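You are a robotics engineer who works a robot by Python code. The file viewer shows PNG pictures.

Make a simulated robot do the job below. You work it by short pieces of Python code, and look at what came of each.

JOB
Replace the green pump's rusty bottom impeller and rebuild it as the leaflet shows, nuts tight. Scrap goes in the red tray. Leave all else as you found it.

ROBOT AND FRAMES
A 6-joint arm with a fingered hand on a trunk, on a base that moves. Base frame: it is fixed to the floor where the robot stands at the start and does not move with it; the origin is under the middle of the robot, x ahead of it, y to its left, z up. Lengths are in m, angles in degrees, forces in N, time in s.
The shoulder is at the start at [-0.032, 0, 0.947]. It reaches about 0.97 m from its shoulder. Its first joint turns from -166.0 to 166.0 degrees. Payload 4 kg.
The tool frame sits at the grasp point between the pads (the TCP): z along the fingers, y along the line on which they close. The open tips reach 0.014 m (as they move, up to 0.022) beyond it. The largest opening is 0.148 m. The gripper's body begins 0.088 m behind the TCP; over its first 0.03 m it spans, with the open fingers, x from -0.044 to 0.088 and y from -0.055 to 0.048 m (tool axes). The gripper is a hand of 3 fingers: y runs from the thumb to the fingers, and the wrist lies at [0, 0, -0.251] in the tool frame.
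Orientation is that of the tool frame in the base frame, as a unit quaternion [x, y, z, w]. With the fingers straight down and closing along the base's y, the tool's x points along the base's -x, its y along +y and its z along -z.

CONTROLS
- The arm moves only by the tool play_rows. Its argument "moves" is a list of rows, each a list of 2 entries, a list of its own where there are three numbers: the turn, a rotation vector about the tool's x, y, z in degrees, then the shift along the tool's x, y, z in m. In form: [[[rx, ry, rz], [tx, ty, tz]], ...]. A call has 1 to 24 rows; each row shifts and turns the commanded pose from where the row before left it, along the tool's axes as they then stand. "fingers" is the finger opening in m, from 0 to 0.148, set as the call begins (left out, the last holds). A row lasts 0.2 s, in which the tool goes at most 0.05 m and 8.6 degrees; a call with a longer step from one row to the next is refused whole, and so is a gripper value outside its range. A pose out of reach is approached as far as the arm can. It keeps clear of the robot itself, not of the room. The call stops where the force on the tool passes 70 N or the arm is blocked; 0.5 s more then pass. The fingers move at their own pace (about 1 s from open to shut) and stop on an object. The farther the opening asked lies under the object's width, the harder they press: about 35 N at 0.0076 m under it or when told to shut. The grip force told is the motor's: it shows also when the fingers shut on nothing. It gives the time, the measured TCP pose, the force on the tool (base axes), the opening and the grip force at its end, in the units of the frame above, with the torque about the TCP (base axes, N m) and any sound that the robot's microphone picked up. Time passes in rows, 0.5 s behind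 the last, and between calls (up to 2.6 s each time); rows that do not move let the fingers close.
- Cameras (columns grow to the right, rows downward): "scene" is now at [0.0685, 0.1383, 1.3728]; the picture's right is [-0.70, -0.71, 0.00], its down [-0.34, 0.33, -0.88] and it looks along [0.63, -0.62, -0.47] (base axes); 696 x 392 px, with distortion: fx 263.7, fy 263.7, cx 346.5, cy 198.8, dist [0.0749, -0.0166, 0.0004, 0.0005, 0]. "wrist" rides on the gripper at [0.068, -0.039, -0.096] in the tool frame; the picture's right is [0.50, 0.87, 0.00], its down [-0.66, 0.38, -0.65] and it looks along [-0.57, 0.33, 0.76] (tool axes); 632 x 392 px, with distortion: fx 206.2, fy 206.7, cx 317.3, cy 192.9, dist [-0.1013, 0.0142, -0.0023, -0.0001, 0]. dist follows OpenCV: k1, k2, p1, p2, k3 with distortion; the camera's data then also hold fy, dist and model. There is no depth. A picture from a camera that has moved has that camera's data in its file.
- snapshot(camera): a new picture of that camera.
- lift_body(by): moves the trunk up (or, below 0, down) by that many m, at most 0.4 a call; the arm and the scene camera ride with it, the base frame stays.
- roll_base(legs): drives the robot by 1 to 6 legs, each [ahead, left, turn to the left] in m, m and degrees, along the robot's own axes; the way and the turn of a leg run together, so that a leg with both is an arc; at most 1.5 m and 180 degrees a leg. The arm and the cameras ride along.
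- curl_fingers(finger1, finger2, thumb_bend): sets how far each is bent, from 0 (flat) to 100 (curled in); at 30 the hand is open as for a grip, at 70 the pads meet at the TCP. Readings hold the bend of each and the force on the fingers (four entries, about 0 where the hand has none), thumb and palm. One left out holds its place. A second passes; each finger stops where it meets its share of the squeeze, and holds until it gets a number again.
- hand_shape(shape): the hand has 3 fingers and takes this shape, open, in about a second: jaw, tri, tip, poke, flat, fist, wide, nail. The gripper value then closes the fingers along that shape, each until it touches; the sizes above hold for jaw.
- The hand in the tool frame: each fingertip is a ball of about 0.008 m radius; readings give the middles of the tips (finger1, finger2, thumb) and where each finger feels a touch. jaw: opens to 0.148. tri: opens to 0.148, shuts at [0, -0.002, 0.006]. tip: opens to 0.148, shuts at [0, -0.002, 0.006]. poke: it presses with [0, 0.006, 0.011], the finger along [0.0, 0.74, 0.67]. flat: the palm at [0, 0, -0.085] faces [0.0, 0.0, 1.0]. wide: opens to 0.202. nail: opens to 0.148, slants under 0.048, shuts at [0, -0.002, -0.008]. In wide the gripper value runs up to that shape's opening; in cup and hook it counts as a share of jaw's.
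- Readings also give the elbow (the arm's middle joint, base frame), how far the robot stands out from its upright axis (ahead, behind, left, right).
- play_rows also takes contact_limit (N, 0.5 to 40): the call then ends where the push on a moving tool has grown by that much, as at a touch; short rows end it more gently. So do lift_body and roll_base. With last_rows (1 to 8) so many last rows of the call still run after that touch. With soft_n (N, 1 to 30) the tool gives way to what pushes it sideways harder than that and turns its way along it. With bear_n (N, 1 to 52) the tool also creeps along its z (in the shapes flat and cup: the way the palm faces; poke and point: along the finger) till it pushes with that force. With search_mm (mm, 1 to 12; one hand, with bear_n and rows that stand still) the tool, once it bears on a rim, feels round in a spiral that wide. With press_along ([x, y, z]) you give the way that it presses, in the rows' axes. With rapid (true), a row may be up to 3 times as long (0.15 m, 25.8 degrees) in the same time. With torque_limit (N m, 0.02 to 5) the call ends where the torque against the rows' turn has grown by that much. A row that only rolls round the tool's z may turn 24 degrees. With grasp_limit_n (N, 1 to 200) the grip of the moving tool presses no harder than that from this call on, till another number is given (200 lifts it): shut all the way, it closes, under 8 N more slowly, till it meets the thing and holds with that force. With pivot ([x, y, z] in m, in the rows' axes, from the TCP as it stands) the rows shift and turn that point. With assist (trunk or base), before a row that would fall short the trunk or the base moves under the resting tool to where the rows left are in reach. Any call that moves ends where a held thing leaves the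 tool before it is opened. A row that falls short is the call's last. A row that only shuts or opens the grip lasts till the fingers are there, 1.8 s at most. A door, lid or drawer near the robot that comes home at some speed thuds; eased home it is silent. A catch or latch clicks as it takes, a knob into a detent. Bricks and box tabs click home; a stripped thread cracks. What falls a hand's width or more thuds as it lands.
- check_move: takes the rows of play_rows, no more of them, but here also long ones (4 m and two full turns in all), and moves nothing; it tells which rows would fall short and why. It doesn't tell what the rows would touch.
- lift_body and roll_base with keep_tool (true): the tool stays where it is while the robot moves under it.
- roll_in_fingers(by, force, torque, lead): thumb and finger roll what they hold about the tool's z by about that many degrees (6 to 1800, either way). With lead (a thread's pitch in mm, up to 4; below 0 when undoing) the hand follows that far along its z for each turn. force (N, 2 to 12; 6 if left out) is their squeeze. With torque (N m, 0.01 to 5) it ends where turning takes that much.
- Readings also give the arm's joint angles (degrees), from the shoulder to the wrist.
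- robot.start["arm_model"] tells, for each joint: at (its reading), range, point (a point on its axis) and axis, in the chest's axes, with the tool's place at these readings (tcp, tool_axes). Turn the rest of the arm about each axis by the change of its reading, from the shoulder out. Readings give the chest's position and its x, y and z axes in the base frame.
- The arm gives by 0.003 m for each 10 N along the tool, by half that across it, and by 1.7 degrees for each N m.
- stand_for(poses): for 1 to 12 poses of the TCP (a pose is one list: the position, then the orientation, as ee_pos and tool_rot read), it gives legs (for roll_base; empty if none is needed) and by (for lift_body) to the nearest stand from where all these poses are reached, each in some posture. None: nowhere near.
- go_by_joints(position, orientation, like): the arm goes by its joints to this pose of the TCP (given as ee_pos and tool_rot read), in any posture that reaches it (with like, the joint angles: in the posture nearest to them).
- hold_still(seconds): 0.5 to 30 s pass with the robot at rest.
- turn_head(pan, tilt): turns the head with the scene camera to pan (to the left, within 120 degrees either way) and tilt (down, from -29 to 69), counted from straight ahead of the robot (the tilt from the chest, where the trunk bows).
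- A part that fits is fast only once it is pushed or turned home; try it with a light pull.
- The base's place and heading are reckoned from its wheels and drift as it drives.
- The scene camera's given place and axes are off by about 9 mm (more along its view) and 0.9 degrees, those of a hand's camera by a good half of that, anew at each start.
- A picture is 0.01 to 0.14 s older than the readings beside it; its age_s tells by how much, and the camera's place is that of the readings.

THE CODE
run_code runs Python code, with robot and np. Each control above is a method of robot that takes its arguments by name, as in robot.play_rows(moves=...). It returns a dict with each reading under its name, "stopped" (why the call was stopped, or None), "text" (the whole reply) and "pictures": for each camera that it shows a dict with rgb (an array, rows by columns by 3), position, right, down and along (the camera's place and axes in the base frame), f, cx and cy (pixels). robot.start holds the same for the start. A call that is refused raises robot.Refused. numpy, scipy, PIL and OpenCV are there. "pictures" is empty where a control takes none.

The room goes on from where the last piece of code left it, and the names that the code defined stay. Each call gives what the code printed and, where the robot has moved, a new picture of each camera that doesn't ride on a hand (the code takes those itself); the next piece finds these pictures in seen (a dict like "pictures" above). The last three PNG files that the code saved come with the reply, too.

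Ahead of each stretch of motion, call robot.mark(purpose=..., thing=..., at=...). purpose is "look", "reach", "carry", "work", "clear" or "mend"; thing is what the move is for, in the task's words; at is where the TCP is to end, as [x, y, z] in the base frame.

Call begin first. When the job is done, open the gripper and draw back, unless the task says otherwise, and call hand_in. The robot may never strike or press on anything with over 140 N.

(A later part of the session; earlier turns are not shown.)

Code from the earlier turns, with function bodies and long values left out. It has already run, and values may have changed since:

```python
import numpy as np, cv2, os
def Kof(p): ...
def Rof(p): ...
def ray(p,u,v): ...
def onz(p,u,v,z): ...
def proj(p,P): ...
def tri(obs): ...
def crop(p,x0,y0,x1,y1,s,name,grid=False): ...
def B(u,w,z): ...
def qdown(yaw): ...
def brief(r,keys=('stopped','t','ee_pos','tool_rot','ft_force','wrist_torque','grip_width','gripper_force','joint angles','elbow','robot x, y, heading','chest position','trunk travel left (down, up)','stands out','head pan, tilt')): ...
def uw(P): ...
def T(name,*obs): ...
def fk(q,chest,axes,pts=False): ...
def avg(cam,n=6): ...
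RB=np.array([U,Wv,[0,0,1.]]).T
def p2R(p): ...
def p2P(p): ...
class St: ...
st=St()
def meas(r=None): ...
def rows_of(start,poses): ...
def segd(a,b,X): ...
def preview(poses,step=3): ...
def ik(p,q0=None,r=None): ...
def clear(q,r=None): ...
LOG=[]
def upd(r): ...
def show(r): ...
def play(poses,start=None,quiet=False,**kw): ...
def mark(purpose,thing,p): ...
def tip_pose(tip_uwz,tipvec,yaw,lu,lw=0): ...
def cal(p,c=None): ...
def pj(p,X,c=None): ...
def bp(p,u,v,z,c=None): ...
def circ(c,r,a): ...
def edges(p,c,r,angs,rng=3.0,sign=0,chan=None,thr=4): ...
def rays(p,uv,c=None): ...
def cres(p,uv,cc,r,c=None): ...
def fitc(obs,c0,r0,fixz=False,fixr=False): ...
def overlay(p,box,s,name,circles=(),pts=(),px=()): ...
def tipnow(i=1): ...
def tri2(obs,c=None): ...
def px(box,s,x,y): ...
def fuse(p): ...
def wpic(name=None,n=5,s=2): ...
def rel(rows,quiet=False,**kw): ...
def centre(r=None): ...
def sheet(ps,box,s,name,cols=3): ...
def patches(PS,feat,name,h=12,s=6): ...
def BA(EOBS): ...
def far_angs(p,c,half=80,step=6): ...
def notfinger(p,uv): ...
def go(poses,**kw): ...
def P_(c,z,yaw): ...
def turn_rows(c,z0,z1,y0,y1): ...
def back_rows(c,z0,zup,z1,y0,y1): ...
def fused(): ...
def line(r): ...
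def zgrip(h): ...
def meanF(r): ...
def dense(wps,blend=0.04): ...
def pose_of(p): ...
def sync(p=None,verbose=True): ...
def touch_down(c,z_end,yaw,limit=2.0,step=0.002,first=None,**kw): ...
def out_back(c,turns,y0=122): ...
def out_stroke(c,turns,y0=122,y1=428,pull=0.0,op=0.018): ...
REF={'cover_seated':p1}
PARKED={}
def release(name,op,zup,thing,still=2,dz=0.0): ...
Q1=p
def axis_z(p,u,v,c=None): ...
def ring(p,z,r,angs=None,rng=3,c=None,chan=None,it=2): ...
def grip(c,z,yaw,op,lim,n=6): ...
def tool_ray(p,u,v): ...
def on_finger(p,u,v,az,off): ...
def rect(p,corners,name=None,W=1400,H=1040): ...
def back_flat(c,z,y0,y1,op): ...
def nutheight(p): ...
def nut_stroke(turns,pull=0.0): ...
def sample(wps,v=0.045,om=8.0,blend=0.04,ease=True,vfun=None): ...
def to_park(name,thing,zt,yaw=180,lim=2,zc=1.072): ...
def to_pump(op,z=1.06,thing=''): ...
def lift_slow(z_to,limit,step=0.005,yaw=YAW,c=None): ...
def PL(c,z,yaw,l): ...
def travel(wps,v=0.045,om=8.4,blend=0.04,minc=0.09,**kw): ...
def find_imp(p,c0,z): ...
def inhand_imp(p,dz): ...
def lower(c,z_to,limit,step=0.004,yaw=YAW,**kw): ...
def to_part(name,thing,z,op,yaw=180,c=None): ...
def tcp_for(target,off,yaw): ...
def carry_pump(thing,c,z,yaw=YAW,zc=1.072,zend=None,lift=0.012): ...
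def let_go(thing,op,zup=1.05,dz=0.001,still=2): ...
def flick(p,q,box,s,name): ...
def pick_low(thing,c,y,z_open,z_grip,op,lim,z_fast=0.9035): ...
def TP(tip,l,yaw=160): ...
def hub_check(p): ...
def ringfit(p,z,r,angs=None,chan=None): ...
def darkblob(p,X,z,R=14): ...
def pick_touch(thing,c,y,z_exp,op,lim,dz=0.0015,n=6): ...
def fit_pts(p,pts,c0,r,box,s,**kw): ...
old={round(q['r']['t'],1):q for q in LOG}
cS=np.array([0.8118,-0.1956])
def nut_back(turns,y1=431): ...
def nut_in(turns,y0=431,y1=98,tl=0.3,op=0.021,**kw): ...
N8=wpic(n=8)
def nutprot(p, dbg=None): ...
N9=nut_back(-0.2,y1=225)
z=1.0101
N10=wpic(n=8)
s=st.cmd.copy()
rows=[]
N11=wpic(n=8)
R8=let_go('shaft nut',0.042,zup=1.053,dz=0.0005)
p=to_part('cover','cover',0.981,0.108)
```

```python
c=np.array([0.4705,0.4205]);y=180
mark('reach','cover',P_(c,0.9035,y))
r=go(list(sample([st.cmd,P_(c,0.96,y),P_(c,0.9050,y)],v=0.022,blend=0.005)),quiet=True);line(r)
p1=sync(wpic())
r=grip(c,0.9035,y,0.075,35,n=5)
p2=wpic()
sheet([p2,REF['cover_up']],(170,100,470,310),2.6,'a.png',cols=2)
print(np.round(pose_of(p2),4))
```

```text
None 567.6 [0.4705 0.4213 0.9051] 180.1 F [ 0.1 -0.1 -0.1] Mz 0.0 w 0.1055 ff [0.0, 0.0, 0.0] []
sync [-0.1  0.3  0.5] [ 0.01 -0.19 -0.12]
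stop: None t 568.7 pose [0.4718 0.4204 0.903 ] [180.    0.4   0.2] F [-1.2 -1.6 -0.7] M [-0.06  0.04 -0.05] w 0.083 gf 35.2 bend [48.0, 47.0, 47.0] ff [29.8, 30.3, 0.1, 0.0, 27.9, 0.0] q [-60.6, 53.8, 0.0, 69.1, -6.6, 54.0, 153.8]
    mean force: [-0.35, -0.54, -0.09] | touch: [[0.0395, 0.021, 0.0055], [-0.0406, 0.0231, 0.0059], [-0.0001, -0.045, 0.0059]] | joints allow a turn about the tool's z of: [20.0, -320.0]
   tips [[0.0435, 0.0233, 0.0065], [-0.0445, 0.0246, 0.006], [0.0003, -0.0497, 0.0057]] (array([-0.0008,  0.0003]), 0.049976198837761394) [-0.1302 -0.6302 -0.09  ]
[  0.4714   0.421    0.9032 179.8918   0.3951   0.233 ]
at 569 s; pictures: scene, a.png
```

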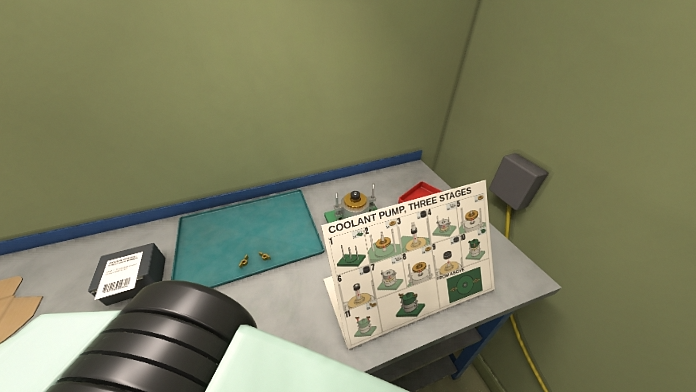

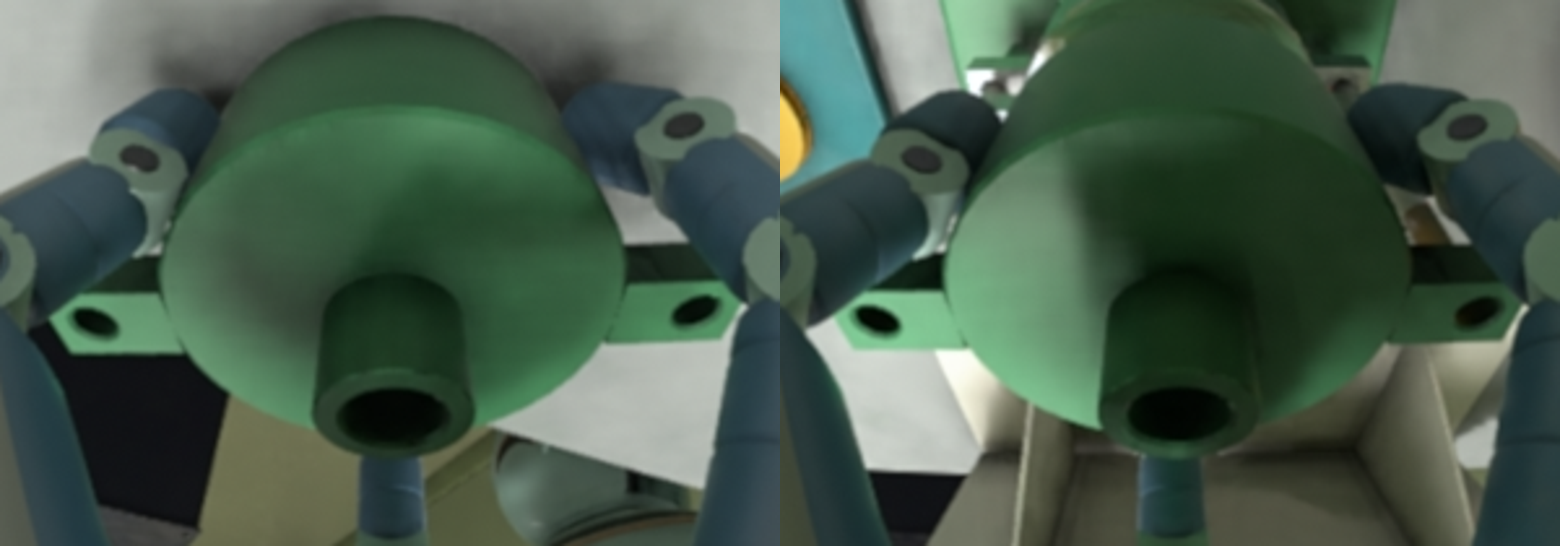

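```python
cT=np.array([0.8119,-0.1965])
p=carry_pump('cover',cT,1.034,yaw=149.4,zc=1.082,zend=0.997)
print(np.round(st.cmd,4),centre())
def earholes(p,guess,dz):
    out=[]
    g=p['rgb'].astype(float)[:,:,1];yy,xx=np.mgrid[:392,:632]
    for u,v in guess:
        for it in range(3):
            m=(((xx-u)/13)**2+((yy-v)/8.5)**2<1);lo,hi=np.percentile(g[m],[8,85]);w=np.clip(((lo+hi)/2-g)/(hi-lo)*4+.5,0,1)*m;u,v=(xx*w).sum()/w.sum(),(yy*w).sum()/w.sum()
        out.append((u,v,bp(p,u,v,p['P'][2]+dz)))
    A,B_=out[0][2],out[1][2];return [np.round(o[:2],2) for o in out],np.round(A,4),np.round(B_,4),np.round((A+B_)/2,4),round(np.linalg.norm(A-B_),4),round(np.degrees(np.arctan2(B_[0]-A[0],A[1]-B_[1])),2)
G=[(207,223),(438,220)]
for q in (p,REF['cover_up'],REF['cover_seated']): print(np.round(pose_of(q),4),earholes(q,G,0.0212))
sheet([p,REF['cover_up']],(170,100,470,260),5,'a.png',cols=1)
```

```text
None 574.0 [ 0.8126 -0.1975  1.0319] 149.3 F [-0.4  0.  -6.9] Mz 0.02 w 0.0827 ff [30.2, 30.2, 28.9] []
sync [ 0.6 -0.9 -1.4] [-0.03  0.31  0.01]
[  0.8125  -0.1974   1.0326 149.3676   0.3125   0.0095] (array([-0.0008,  0.0003]), 0.049976198837761394)
[  0.8125  -0.1974   1.0326 149.3676   0.3125   0.0095] ([array([206.15, 223.16]), array([436.02, 218.94])], array([ 0.812 , -0.1358,  1.0538]), array([ 0.8145, -0.2567,  1.0538]), array([ 0.8133, -0.1963,  1.0538]), np.float64(0.1209), np.float64(1.18))
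[  0.8121  -0.1964   1.027  150.216    0.2415  -0.1315] ([array([206.92, 222.7 ]), array([437.75, 219.48])], array([ 0.8112, -0.1355,  1.0482]), array([ 0.8144, -0.2569,  1.0482]), array([ 0.8128, -0.1962,  1.0482]), np.float64(0.1214), np.float64(1.47))
[  0.8122  -0.1964   0.9968 150.2055   0.2284  -0.19  ] ([array([204.99, 225.39]), array([438.69, 218.23])], array([ 0.8093, -0.1337,  1.018 ]), array([ 0.8154, -0.2571,  1.018 ]), array([ 0.8123, -0.1954,  1.018 ]), np.float64(0.1236), np.float64(2.85))
at 574 s; pictures: scene, a.png
```

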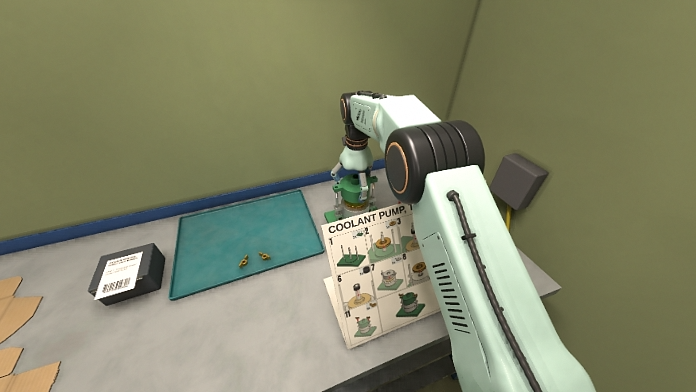

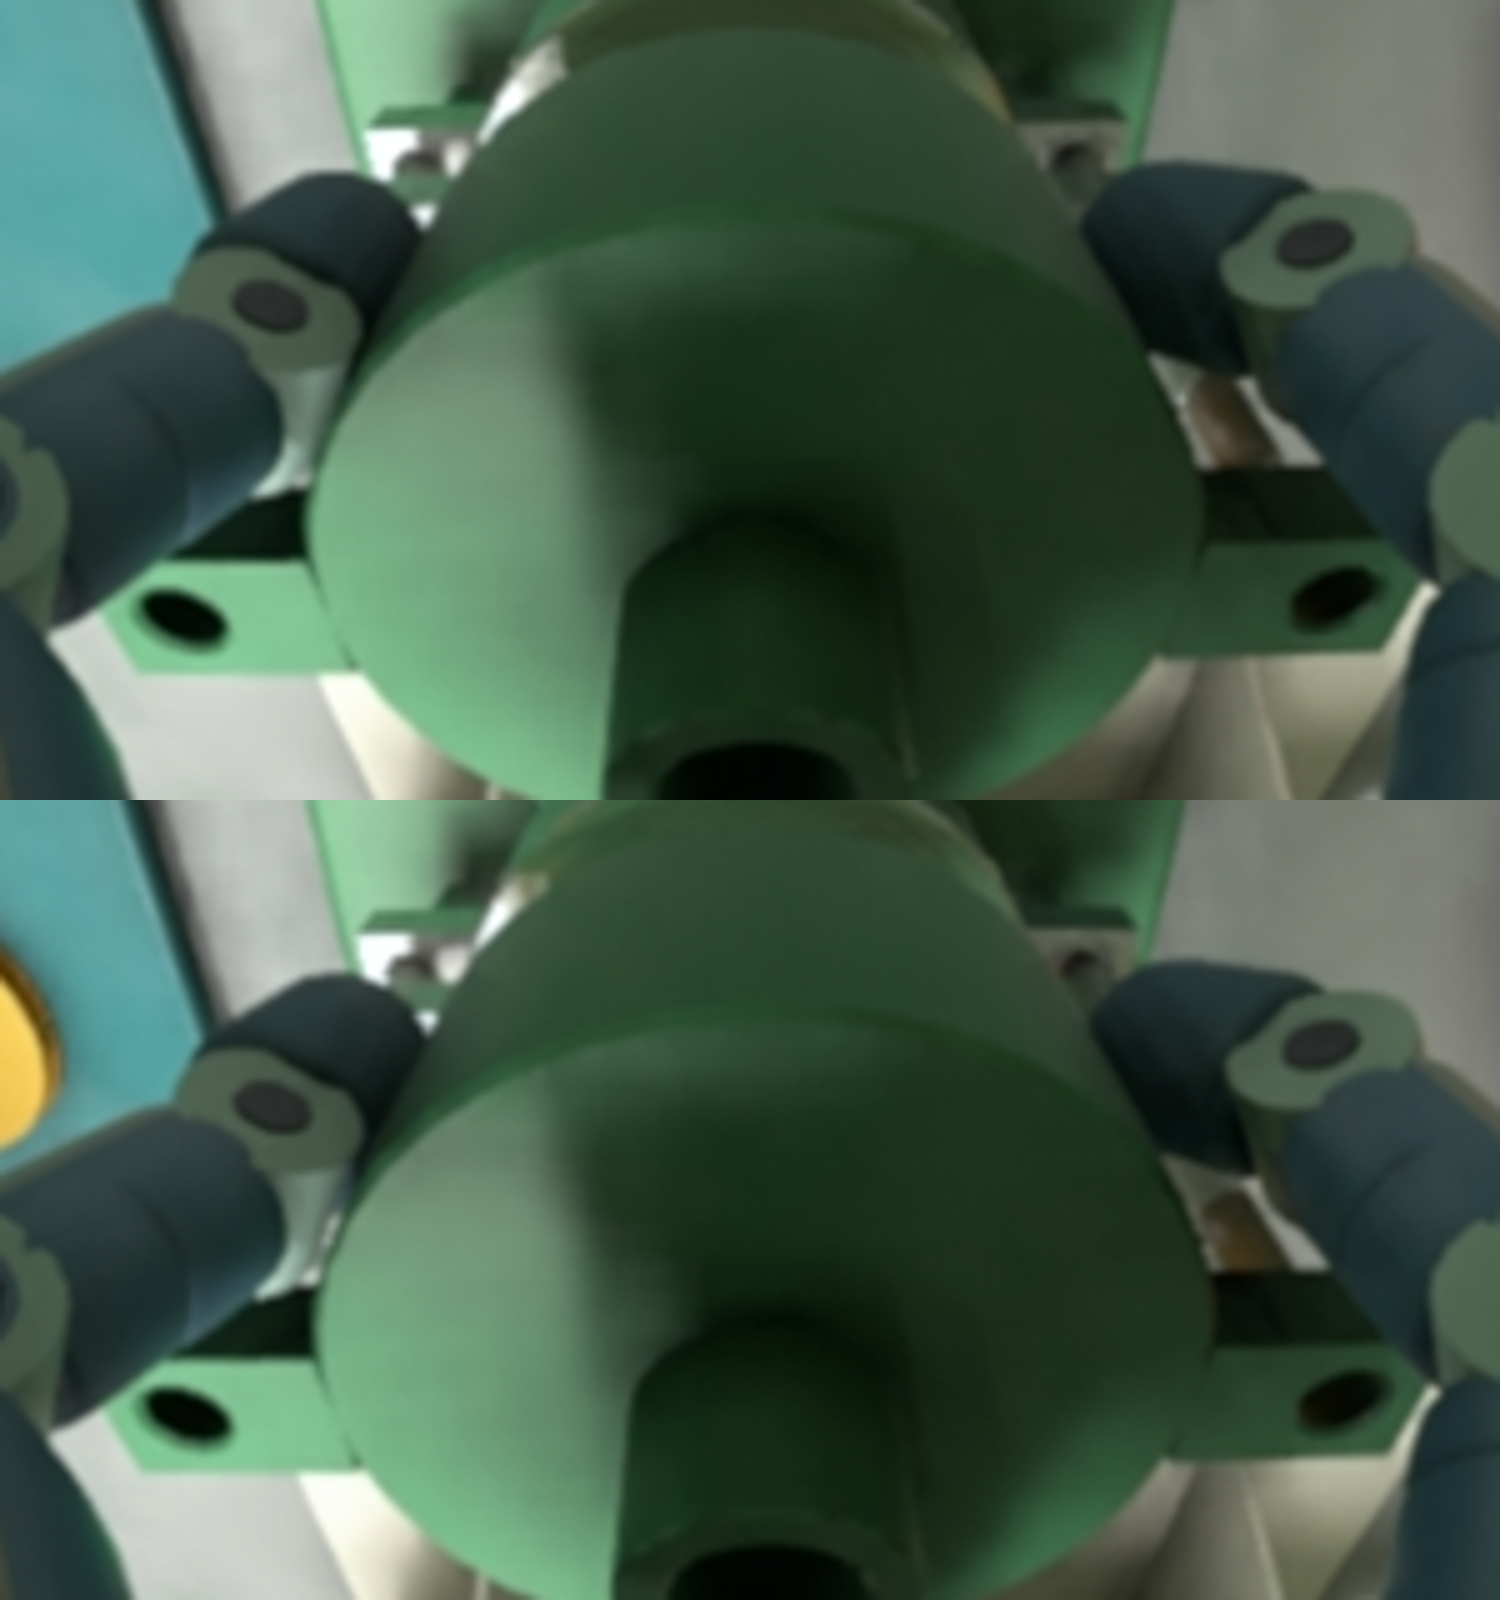

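```python
cT=np.array([0.8116,-0.1972]);y=149.35
r=go([P_(cT,z,y) for z in np.arange(1.030,1.0085,-0.003)],contact_limit=5,quiet=True);line(r)
pa=wpic();print(np.round(pose_of(pa),4))
F=RB.T@np.array(r['ft_force'])
if r['stopped'] is None and np.hypot(*F[:2])<4:
    r=lower(cT,0.993,12,step=0.003,yaw=y,quiet=True);line(r)
p=wpic(n=8);print(np.round(pose_of(p),4))
sheet([p,REF['cover_seated']],(170,70,470,300),2.6,'a.png',cols=2)
flick(p,REF['cover_seated'],(140,50,500,300),4.2,'b.png')
```

```text
None 575.9 [ 0.8122 -0.1971  1.0091] 149.3 F [ 0.1 -0.2 -6.8] Mz 0.0 w 0.0827 ff [30.2, 30.2, 28.8] []
[  0.8121  -0.1967   1.009  149.3302  -0.2069   0.2989]
None 577.3 [ 0.8118 -0.1964  0.997 ] 149.2 F [ 2.  -1.4  2.9] Mz -0.08 w 0.0827 ff [31.1, 30.1, 28.7] []
[  0.8118  -0.1964   0.9973 149.2886   0.1229   0.1543]
at 577 s; pictures: scene, a.png, b.png
```

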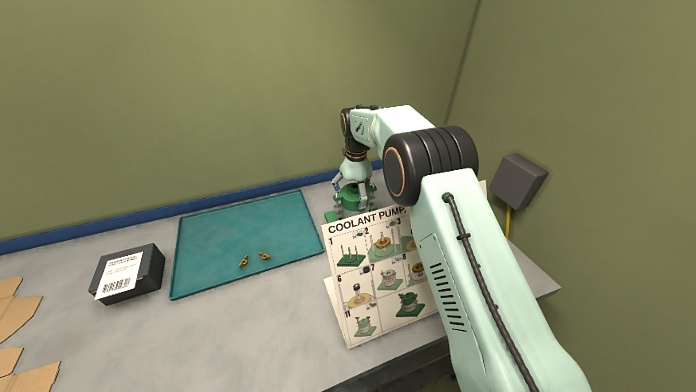

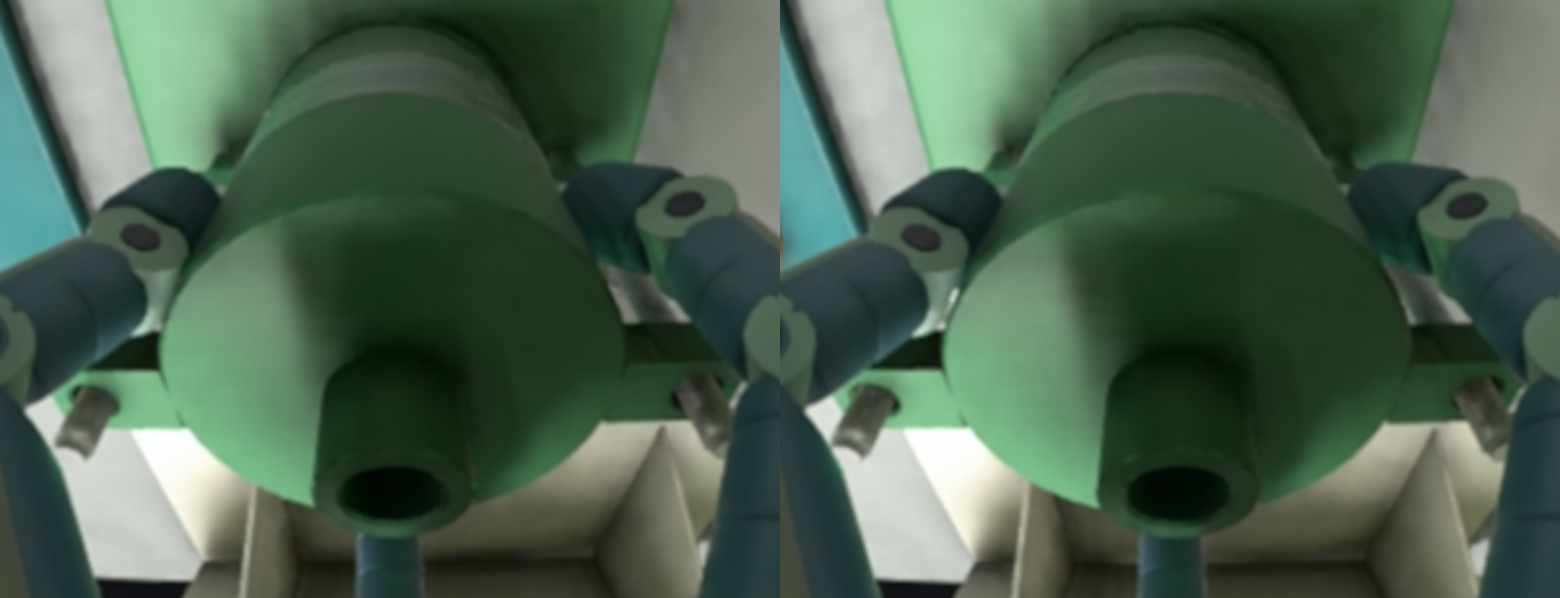

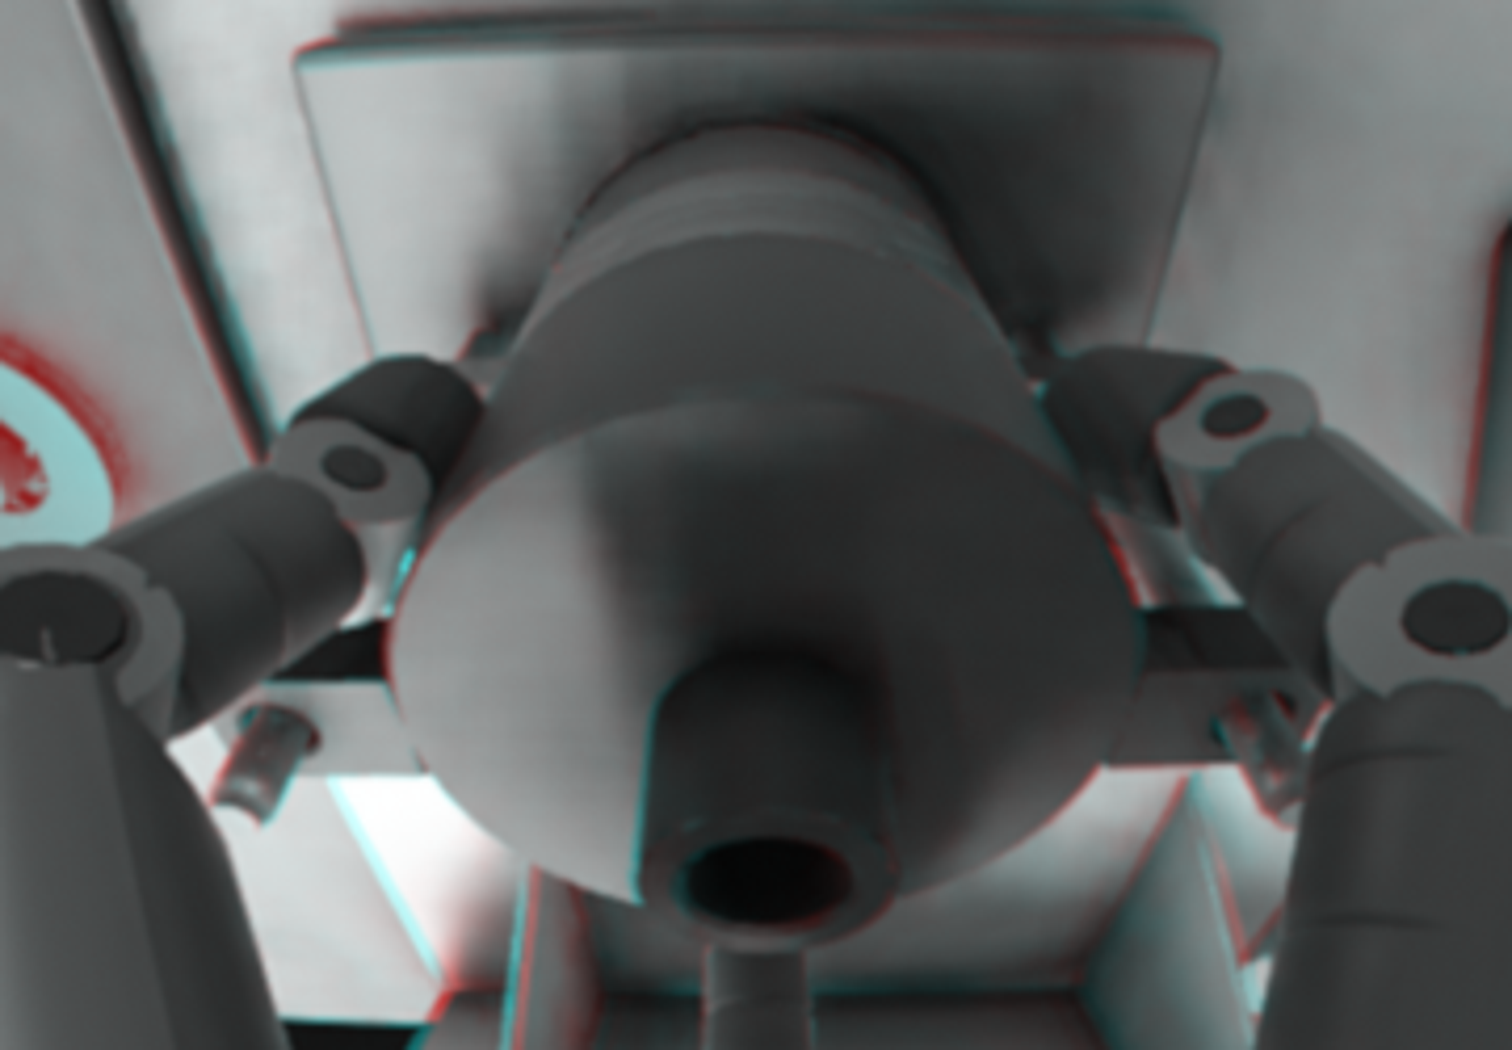

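```python
W=[(i,q) for i,q in enumerate(LOG) if 26<q['r']['t']<152]
for i,q in W: print(i,q['r']['t'],np.round(pose_of(q),4),q['r']['grip_width'],q['r']['gripper_force'],np.round(RB.T@np.array(q['r']['ft_force']),1),q['r']['wrist_torque'][2])
```

```text
6 26.5 [  0.7873  -0.1787   1.1057 150.2698   0.0336  -0.2352] 0.0505 0.0 [ 0.5 -0.5 -0.4] -0.01
7 26.5 [  0.7873  -0.1787   1.1057 150.2698   0.0336  -0.2352] 0.0505 0.0 [ 0.5 -0.5 -0.4] -0.01
8 27.7 [  0.8112  -0.1372   1.0749 150.2183  -0.0419  -0.2129] 0.0407 0.0 [ 0.4  0.1 -0.3] 0.01
9 31.3 [  0.8128  -0.1338   1.0336 149.9576   0.0817   0.0337] 0.0416 0.1 [-0.2  0.2  0.4] 0.02
10 32.8 [  0.8133  -0.1342   1.0364 149.9654   0.1094   0.0825] 0.013 2.3 [ 0.2 -0.2  0.6] 0.0
11 33.8 [  0.8115  -0.1337   1.0363 149.9069   0.169    0.0033] 0.0128 15.1 [ 5.7 -1.4 -0.6] -0.05
12 36.4 [  0.8117  -0.1319   1.0373 189.9228   0.1644   0.1887] 0.0133 4.6 [3.3 1.3 3.7] -0.04
13 37.7 [  0.8101  -0.1324   1.0385 270.0877   0.0313   0.2849] 0.0133 4.6 [-1.8  3.   3. ] -0.03
14 39.0 [  0.8096  -0.1337   1.0396 349.7295   0.0533   0.1777] 0.0133 5.4 [-2.3 -3.1  3. ] -0.07
15 40.2 [  0.8102  -0.1361   1.0395 429.6553   0.2613   0.0613] 0.0134 5.4 [ 4.3 -6.1  4.8] -0.11
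16 45.2 [  0.8097  -0.134    1.0592 129.643   -0.0572   0.4128] 0.0343 0.0 [ 0.1  0.4 -0.5] 0.02
17 54.6 [  0.8113  -0.134    1.0361 130.1827   0.0668  -0.0223] 0.0401 0.2 [-0.6 -0.3  0.5] -0.01
18 62.9 [  0.8104  -0.1337   1.0366 130.4371  -0.0835   0.1554] 0.0397 0.1 [ 0.4  0.7 -0.6] -0.02
19 71.3 [  0.8109  -0.1334   1.0369 130.3846   0.0449  -0.0478] 0.0407 0.1 [-0.7 -0.4 -0.3] -0.02
20 75.2 [  0.8122  -0.1333   1.0374 432.3731   0.2629  -0.2307] 0.0197 8.4 [ 0.6 -0.3  0.2] -0.02
21 76.3 [  0.812   -0.1328   1.0406 432.3149   0.2257  -0.2614] 0.019 8.2 [ 0.2  0.3 -1.1] 0.0
22 78.0 [  0.8113  -0.1336   1.0587 432.296    0.2167  -0.2471] 0.0186 7.7 [-0.1 -0.3 -0.4] 0.02
23 82.7 [  0.7545   0.1733   0.9168 270.0872  -0.1384  -0.0661] 0.0192 8.0 [ 0.2  0.8 -0.3] -0.01
24 85.8 [  0.765    0.1719   0.8993 270.2256  -0.0291  -0.0778] 0.0184 7.8 [ 0.7 -0.8  0.2] 0.01
25 87.2 [  0.7646   0.1706   0.9295 270.1999  -0.034   -0.0541] 0.0404 0.0 [-0.4  0.2  1. ] 0.0
26 92.2 [ 0.8116 -0.2556  1.0588 89.9578  0.048   0.0525] 0.0404 0.0 [-0.3 -0.2  1.2] -0.04
27 93.2 [ 0.8111 -0.258   1.038  90.0957 -0.0239  0.0378] 0.0404 0.1 [-0.4  0.2  0.8] -0.01
28 98.1 [  0.8097  -0.2573   1.0405 427.0237   0.267    0.2543] 0.0186 11.8 [-2.6  1.   1.7] -0.05
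29 102.4 [  0.8103  -0.2577   1.037  119.8263   0.3519   0.1912] 0.0401 0.0 [ 0.8 -0.7  0.2] 0.02
30 110.2 [  0.8135  -0.2577   1.036  120.0177  -0.1222   0.0107] 0.0414 0.1 [-0.8  0.1  0.5] -0.01
31 117.7 [  0.812   -0.2589   1.0373 119.8389  -0.0966   0.0476] 0.0401 0.0 [ 0.4 -0.3  0.8] 0.02
32 121.5 [  0.8118  -0.2554   1.0373 428.2839  -0.2236   0.1407] 0.0195 11.6 [-2.6  2.  -2.7] -0.07
33 125.8 [  0.8125  -0.2566   1.0366 121.8221  -0.1274  -0.0751] 0.0408 0.1 [-0.1 -0.4 -0.7] 0.01
34 129.7 [  0.8127  -0.2574   1.0393 427.0434   0.1508  -0.0151] 0.0192 8.6 [-0.5 -1.1 -0.3] -0.01
35 131.1 [  0.8126  -0.2564   1.0593 426.9534   0.1823  -0.0199] 0.0194 8.9 [ 0.1  0.1 -0.4] -0.02
36 135.6 [  0.7654   0.1113   0.9168 279.995    0.0056   0.0057] 0.0192 8.8 [ 0.1 -0.4 -0.6] 0.01
37 138.1 [  0.7638   0.1137   0.8975 280.0081   0.0094  -0.0019] 0.0198 10.0 [ 0.  -0.1 -0.9] -0.01
38 139.6 [  0.7635   0.1123   0.9309 280.0468   0.0166  -0.0124] 0.0402 0.0 [-0.6 -0.  -1. ] -0.02
39 143.3 [  0.8128  -0.1956   1.0748 150.1178  -0.2213   0.121 ] 0.1117 0.0 [ 0.5 -0.1 -0.2] -0.03
40 144.7 [  0.8118  -0.1951   1.0043 150.2412   0.2401  -0.1401] 0.1056 0.0 [0.5 0.3 0. ] 0.03
41 146.1 [  0.8113  -0.197    1.0031 150.688    0.2402  -0.1956] 0.0845 8.4 [-0.5 -1.8  0.3] 0.0
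42 148.3 [  0.8103  -0.1962   1.0328 150.736   -0.1705  -0.0743] 0.0866 0.0 [ 0.2 -0.3 -1.2] -0.01
43 149.6 [  0.8115  -0.1952   0.9986 150.7258  -0.2662  -0.0045] 0.1008 0.2 [-1.2  0.5  0. ] 0.01
44 151.1 [  0.8122  -0.1964   0.9968 150.2055   0.2284  -0.19  ] 0.0833 35.1 [-0.4  1.2 -0.2] 0.0
at 577 s; pictures: none, as the robot has not moved
```

```python
sheet([LOG[i] for i in (9,11,17,18,19,20,22,24,25,27,29,30,32,34,35,37,38,26)],(250,120,390,250),2.3,'a.png',cols=5)
sheet([LOG[i] for i in (20,22,34,35)],(260,130,380,240),6,'b.png',cols=2)
for i in (20,21,22,24,32,34,35,37): print(i,LOG[i]['r']['fingertips'],LOG[i]['r'].get('touch'),LOG[i]['r']['finger forces'])
```

```text
20 [[0.0134, 0.0062, 0.0043], [-0.0125, 0.0051, 0.0043], [-0.0004, -0.0126, 0.0035]] [[0.0079, 0.0047, 0.0048], [-0.0076, 0.0045, 0.0046], [-0.0007, -0.0077, 0.0031]] [7.4, 5.3, 0.0, 0.0, 3.4, 0.1]
21 [[0.0124, 0.0064, 0.004], [-0.014, 0.0045, 0.005], [-0.0004, -0.0126, 0.0035]] [[0.0065, 0.0066, 0.0035], [-0.0087, 0.0058, 0.0045], [-0.0011, -0.0074, 0.0041]] [6.1, 5.1, 0.0, 0.0, 3.0, 0.0]
22 [[0.0124, 0.0064, 0.004], [-0.014, 0.0045, 0.005], [-0.0001, -0.0127, 0.0037]] [[0.0077, 0.0045, 0.0035], [-0.009, 0.0056, 0.0049], [-0.001, -0.0071, 0.0037]] [6.3, 5.5, 0.0, 0.0, 3.4, 0.1]
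24 [[0.0124, 0.0064, 0.004], [-0.014, 0.0045, 0.005], [-0.0002, -0.0134, 0.0034]] [[0.0058, 0.0059, 0.0036], [-0.0084, 0.0057, 0.0064], [0.0005, -0.0071, 0.0041]] [6.6, 7.1, 0.0, 0.0, 2.8, 0.0]
32 [[0.0109, 0.0095, 0.0032], [-0.0114, 0.0064, 0.0025], [0.001, -0.0145, 0.0042]] [[0.0099, 0.0047, 0.0035], [-0.0049, 0.004, 0.0032], [0.0006, -0.0086, 0.0037]] [9.5, 6.0, 0.0, 0.1, 8.8, 0.0]
34 [[0.0118, 0.0066, 0.0027], [-0.0123, 0.007, 0.0052], [0.0, -0.0133, 0.0041]] [[0.0069, 0.0031, 0.004], [-0.0075, 0.0046, 0.0043], [-0.0011, -0.0075, 0.0045]] [6.5, 5.9, 0.1, 0.1, 3.4, 0.1]
35 [[0.0123, 0.0062, 0.0043], [-0.0123, 0.007, 0.0052], [0.0, -0.0133, 0.0041]] [[0.0077, 0.0038, 0.0043], [-0.0074, 0.0061, 0.0041], [-0.001, -0.0078, 0.0037]] [6.0, 6.3, 0.0, 0.0, 3.6, 0.1]
37 [[0.0116, 0.0059, 0.0026], [-0.0137, 0.008, 0.0036], [0.0, -0.0133, 0.0041]] [[0.0071, 0.0043, 0.0042], [-0.0074, 0.0063, 0.0037], [-0.0001, -0.0082, 0.004]] [7.1, 7.7, 0.0, 0.1, 4.2, 0.0]
at 577 s; pictures: a.png, b.png
```

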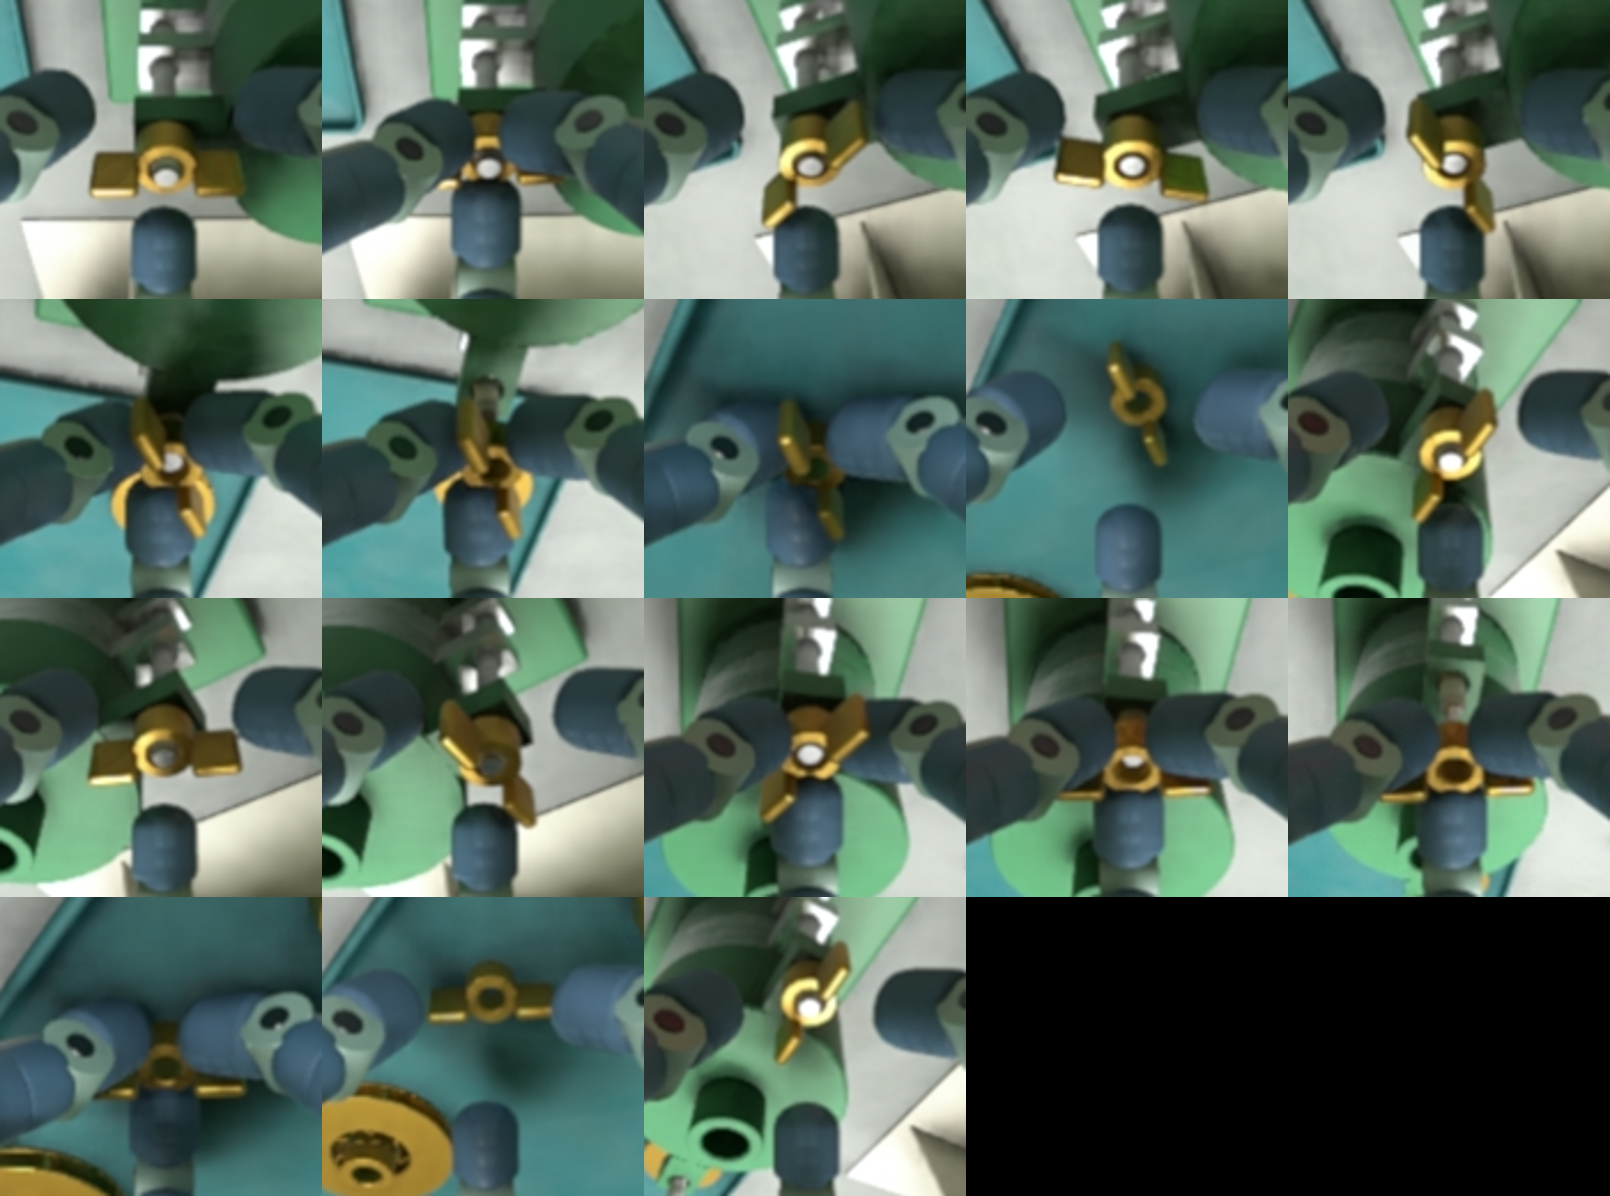

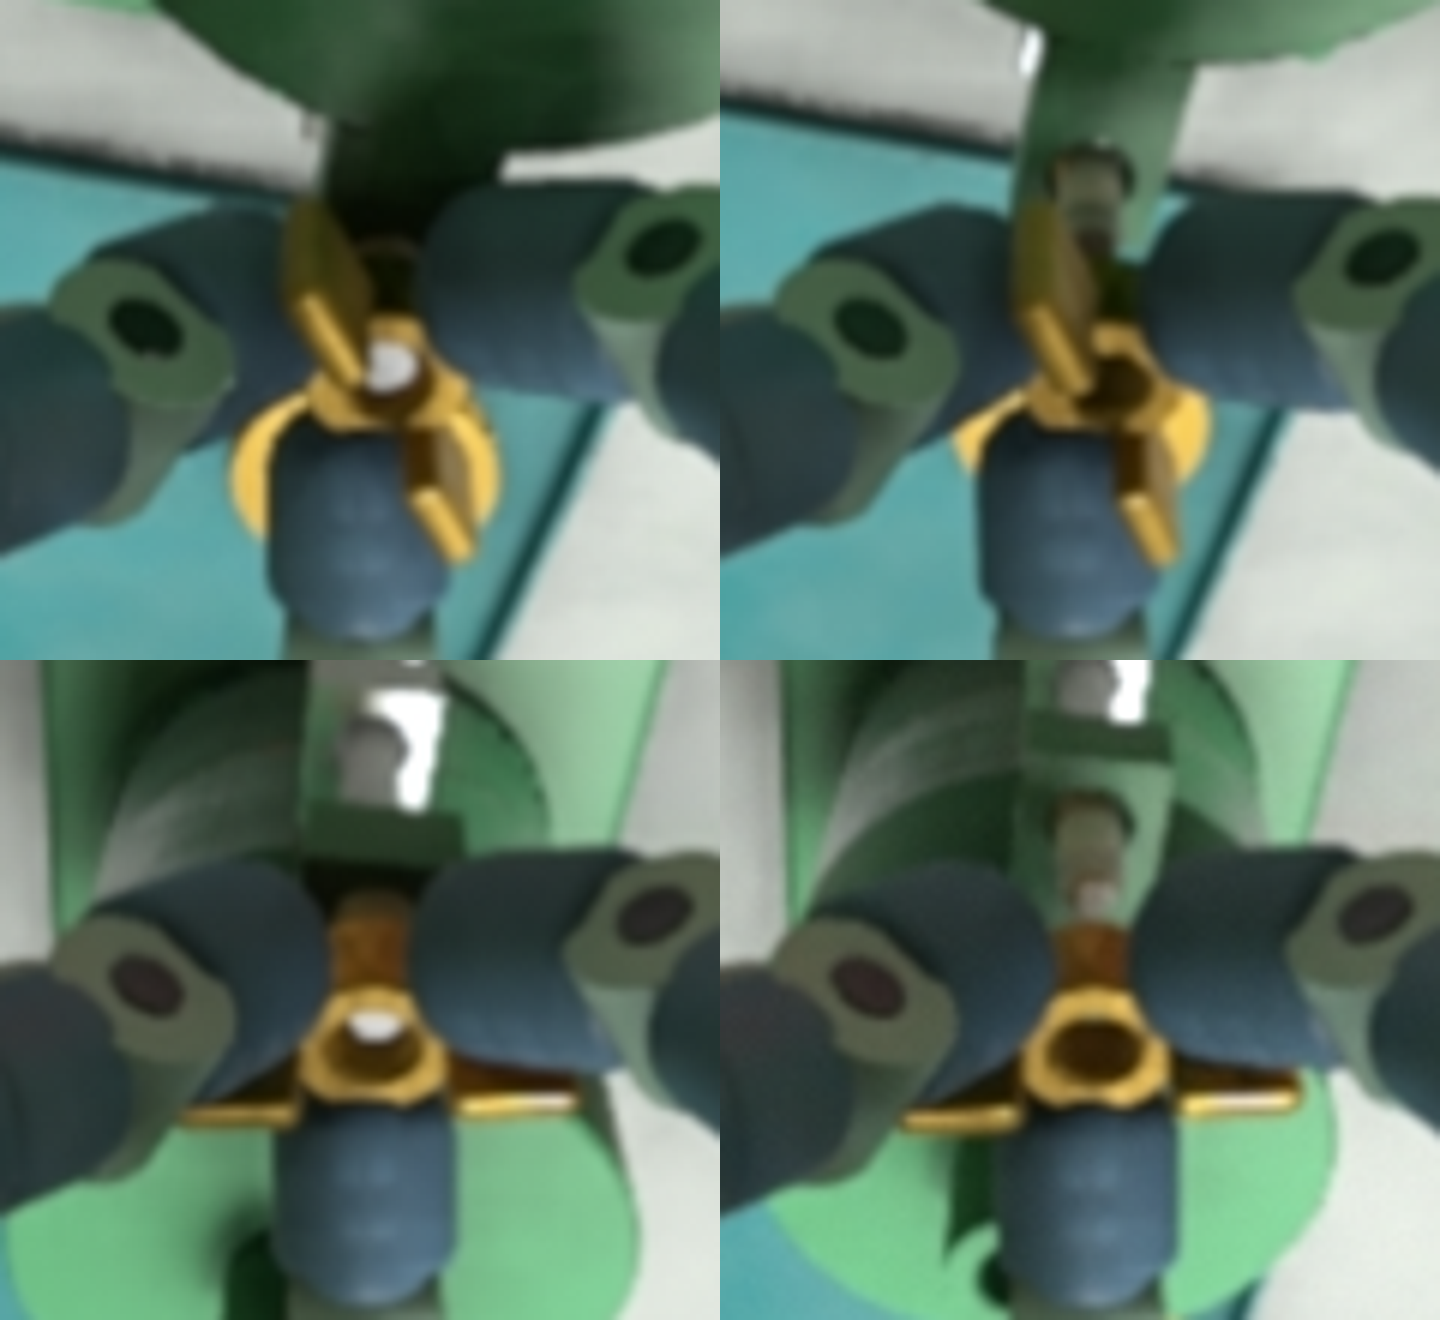

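```python
R9=let_go('cover',0.106,zup=1.076,dz=0.0005)
c=np.array([0.7666,0.1715]);yA=270
mark('reach','wing nut',P_(c,0.93,yA))
s=st.cmd
r=travel([P_((0.80,-0.06),1.076,s[3]+45),P_(c,1.01,yA-15),P_(c,0.93,yA)],blend=[0.08,0.05],fingers=0.038,quiet=True);line(r)
p=sync(wpic(n=8))
sheet([R9,LOG[39]],(200,30,440,230),3.3,'a.png',cols=2)
sheet([p,LOG[25]],(260,110,380,220),6,'b.png',cols=2)
print(np.round(st.cmd,4))
```

```text
None 580.1 [ 0.8112 -0.1968  1.0709] 149.2 F [-0.1  0.4  0.5] Mz 0.01 w 0.1067 ff [0.0, 0.0, 0.0] []
sync [-0.1  0.4 -4.4] [-0.05  0.17  0.12]
None 583.9 [0.7647 0.1718 0.9297] 270.2 F [-0.2  0.2 -0.4] Mz -0.01 w 0.0382 ff [0.1, 0.0, 0.0] []
sync [-1.1  0.2 -0.4] [ 0.11 -0.35  0.06]
[  0.7655   0.1717   0.9296 270.1053  -0.3464   0.0609]
at 584 s; pictures: scene, a.png, b.png
```

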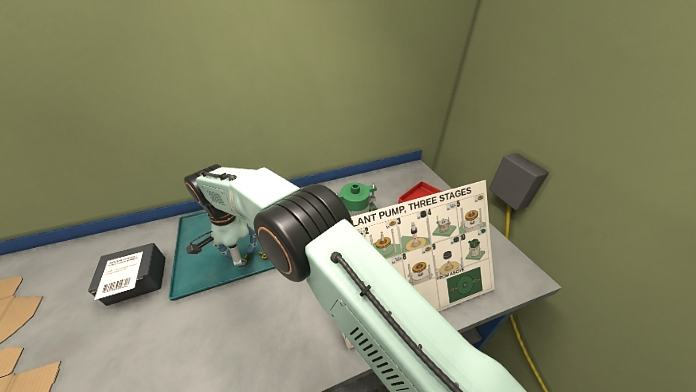

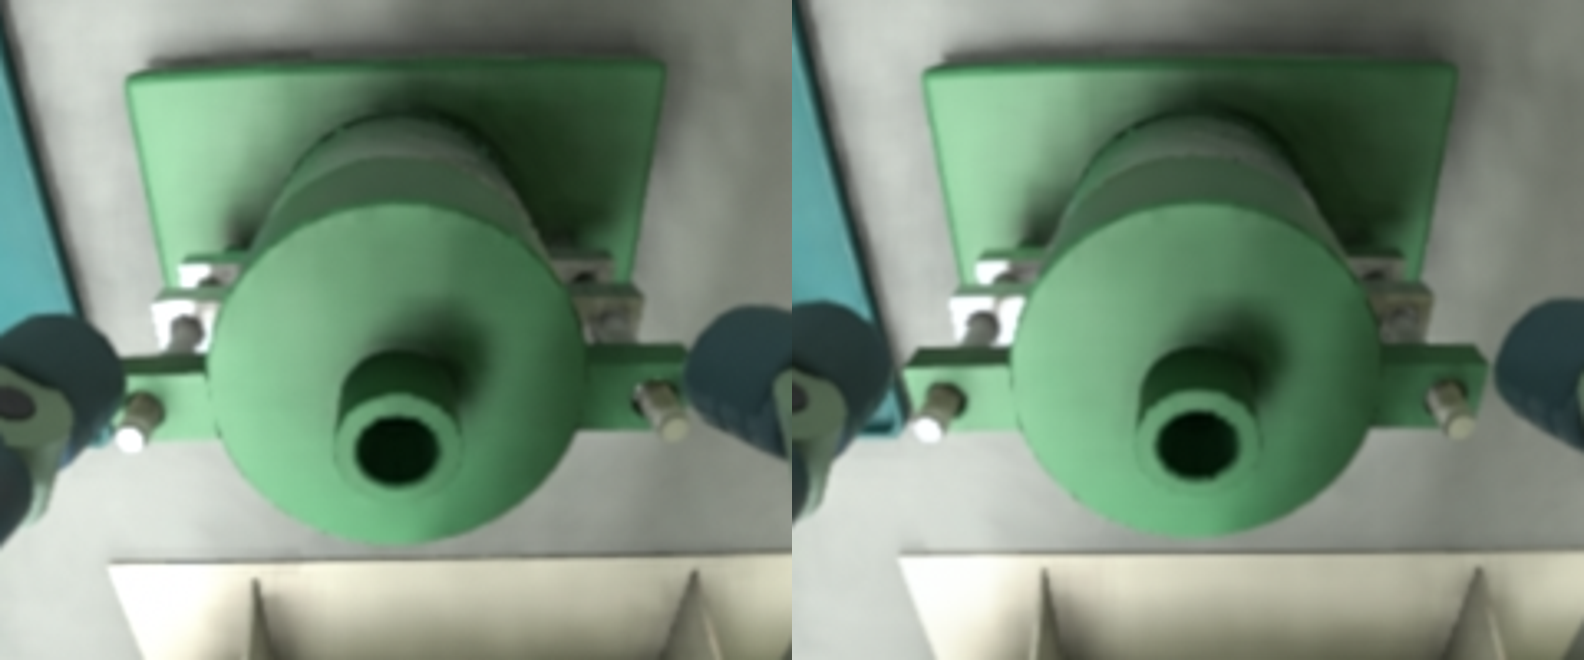

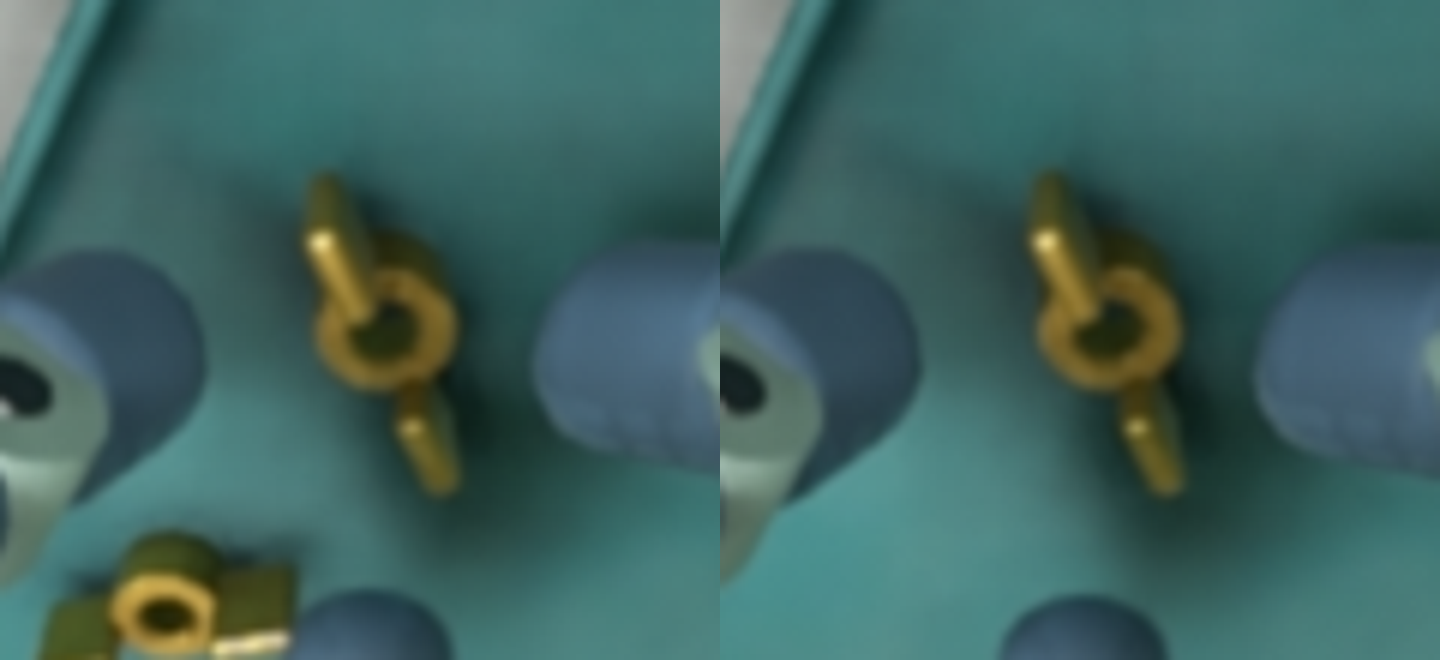

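```python
box=(260,110)
h=bp(p,*px(box,6,387,328),0.896);a=bp(p,*px(box,6,320,238),0.904);b=bp(p,*px(box,6,442,487),0.904)
print(np.round(h,4),np.round((a+b)/2,4),np.linalg.norm(a-b))
dt=p['Rt'].T@(a-b);print('wing azimuth in tool',np.degrees(np.arctan2(dt[1],dt[0])))
q=LOG[24];print(np.round(pose_of(q),4))
cA=h[:2].copy()
p2=pick_touch('wing nut',cA,270,0.899,0.015,10,dz=0.0008,n=5)
print(np.round(pose_of(p2),4))
sheet([p2,LOG[24]],(260,130,380,240),6,'a.png',cols=2)
```

```text
[0.767 0.173 0.896] [0.7671 0.1721 0.904 ] 0.036995448982740715
wing azimuth in tool -53.29690015185935
[  0.765    0.1719   0.8993 270.2256  -0.0291  -0.0778]
None 584.8 [0.7659 0.1717 0.9063] 270.1 F [ 0.2 -0.2  0.4] Mz 0.0 w 0.0382 ff [0.0, 0.1, 0.0] []
sync [ 0.1 -1.   0.2] [ 0.05  0.15 -0.09]
stopped in row 6: the force on the tool changed by as much as was asked; the commanded pose now lies on the row's line, as far along as the tool got 586.5 [0.7666 0.1714 0.8994] 270.1 F [-0.2  0.3 -0.2] Mz -0.01 w 0.0384 ff [0.3, 0.1, 0.1] []
stop: None t 588.7 pose [0.7663 0.1723 0.8979] [270.1   0.1  -0.1] F [0.2 0.7 0.6] M [-0.    0.01 -0.02] w 0.0226 gf 6.6 bend [67.0, 69.0, 64.0] ff [4.4, 3.2, 0.0, 0.1, 3.2, 0.0] q [-26.9, 61.3, 0.0, 49.3, -3.1, 64.2, 27.4]
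    mean force: [0.31, -0.19, -0.11] | touch: [[0.0084, 0.0028, 0.0038], [-0.0065, 0.0061, 0.0034], [0.002, -0.011, 0.0037]] | joints allow a turn about the tool's z of: [140.0, -200.0]
   tips [[0.0136, 0.0071, 0.0043], [-0.0127, 0.0058, 0.003], [0.0005, -0.0153, 0.0037]] (array([ 0.0008, -0.0004]), 0.014863507743115439) [ 0.3578 -0.0645 -0.11  ]
[  0.7664   0.1718   0.8983 270.0778   0.1153  -0.0977]
at 589 s; pictures: scene, a.png
```

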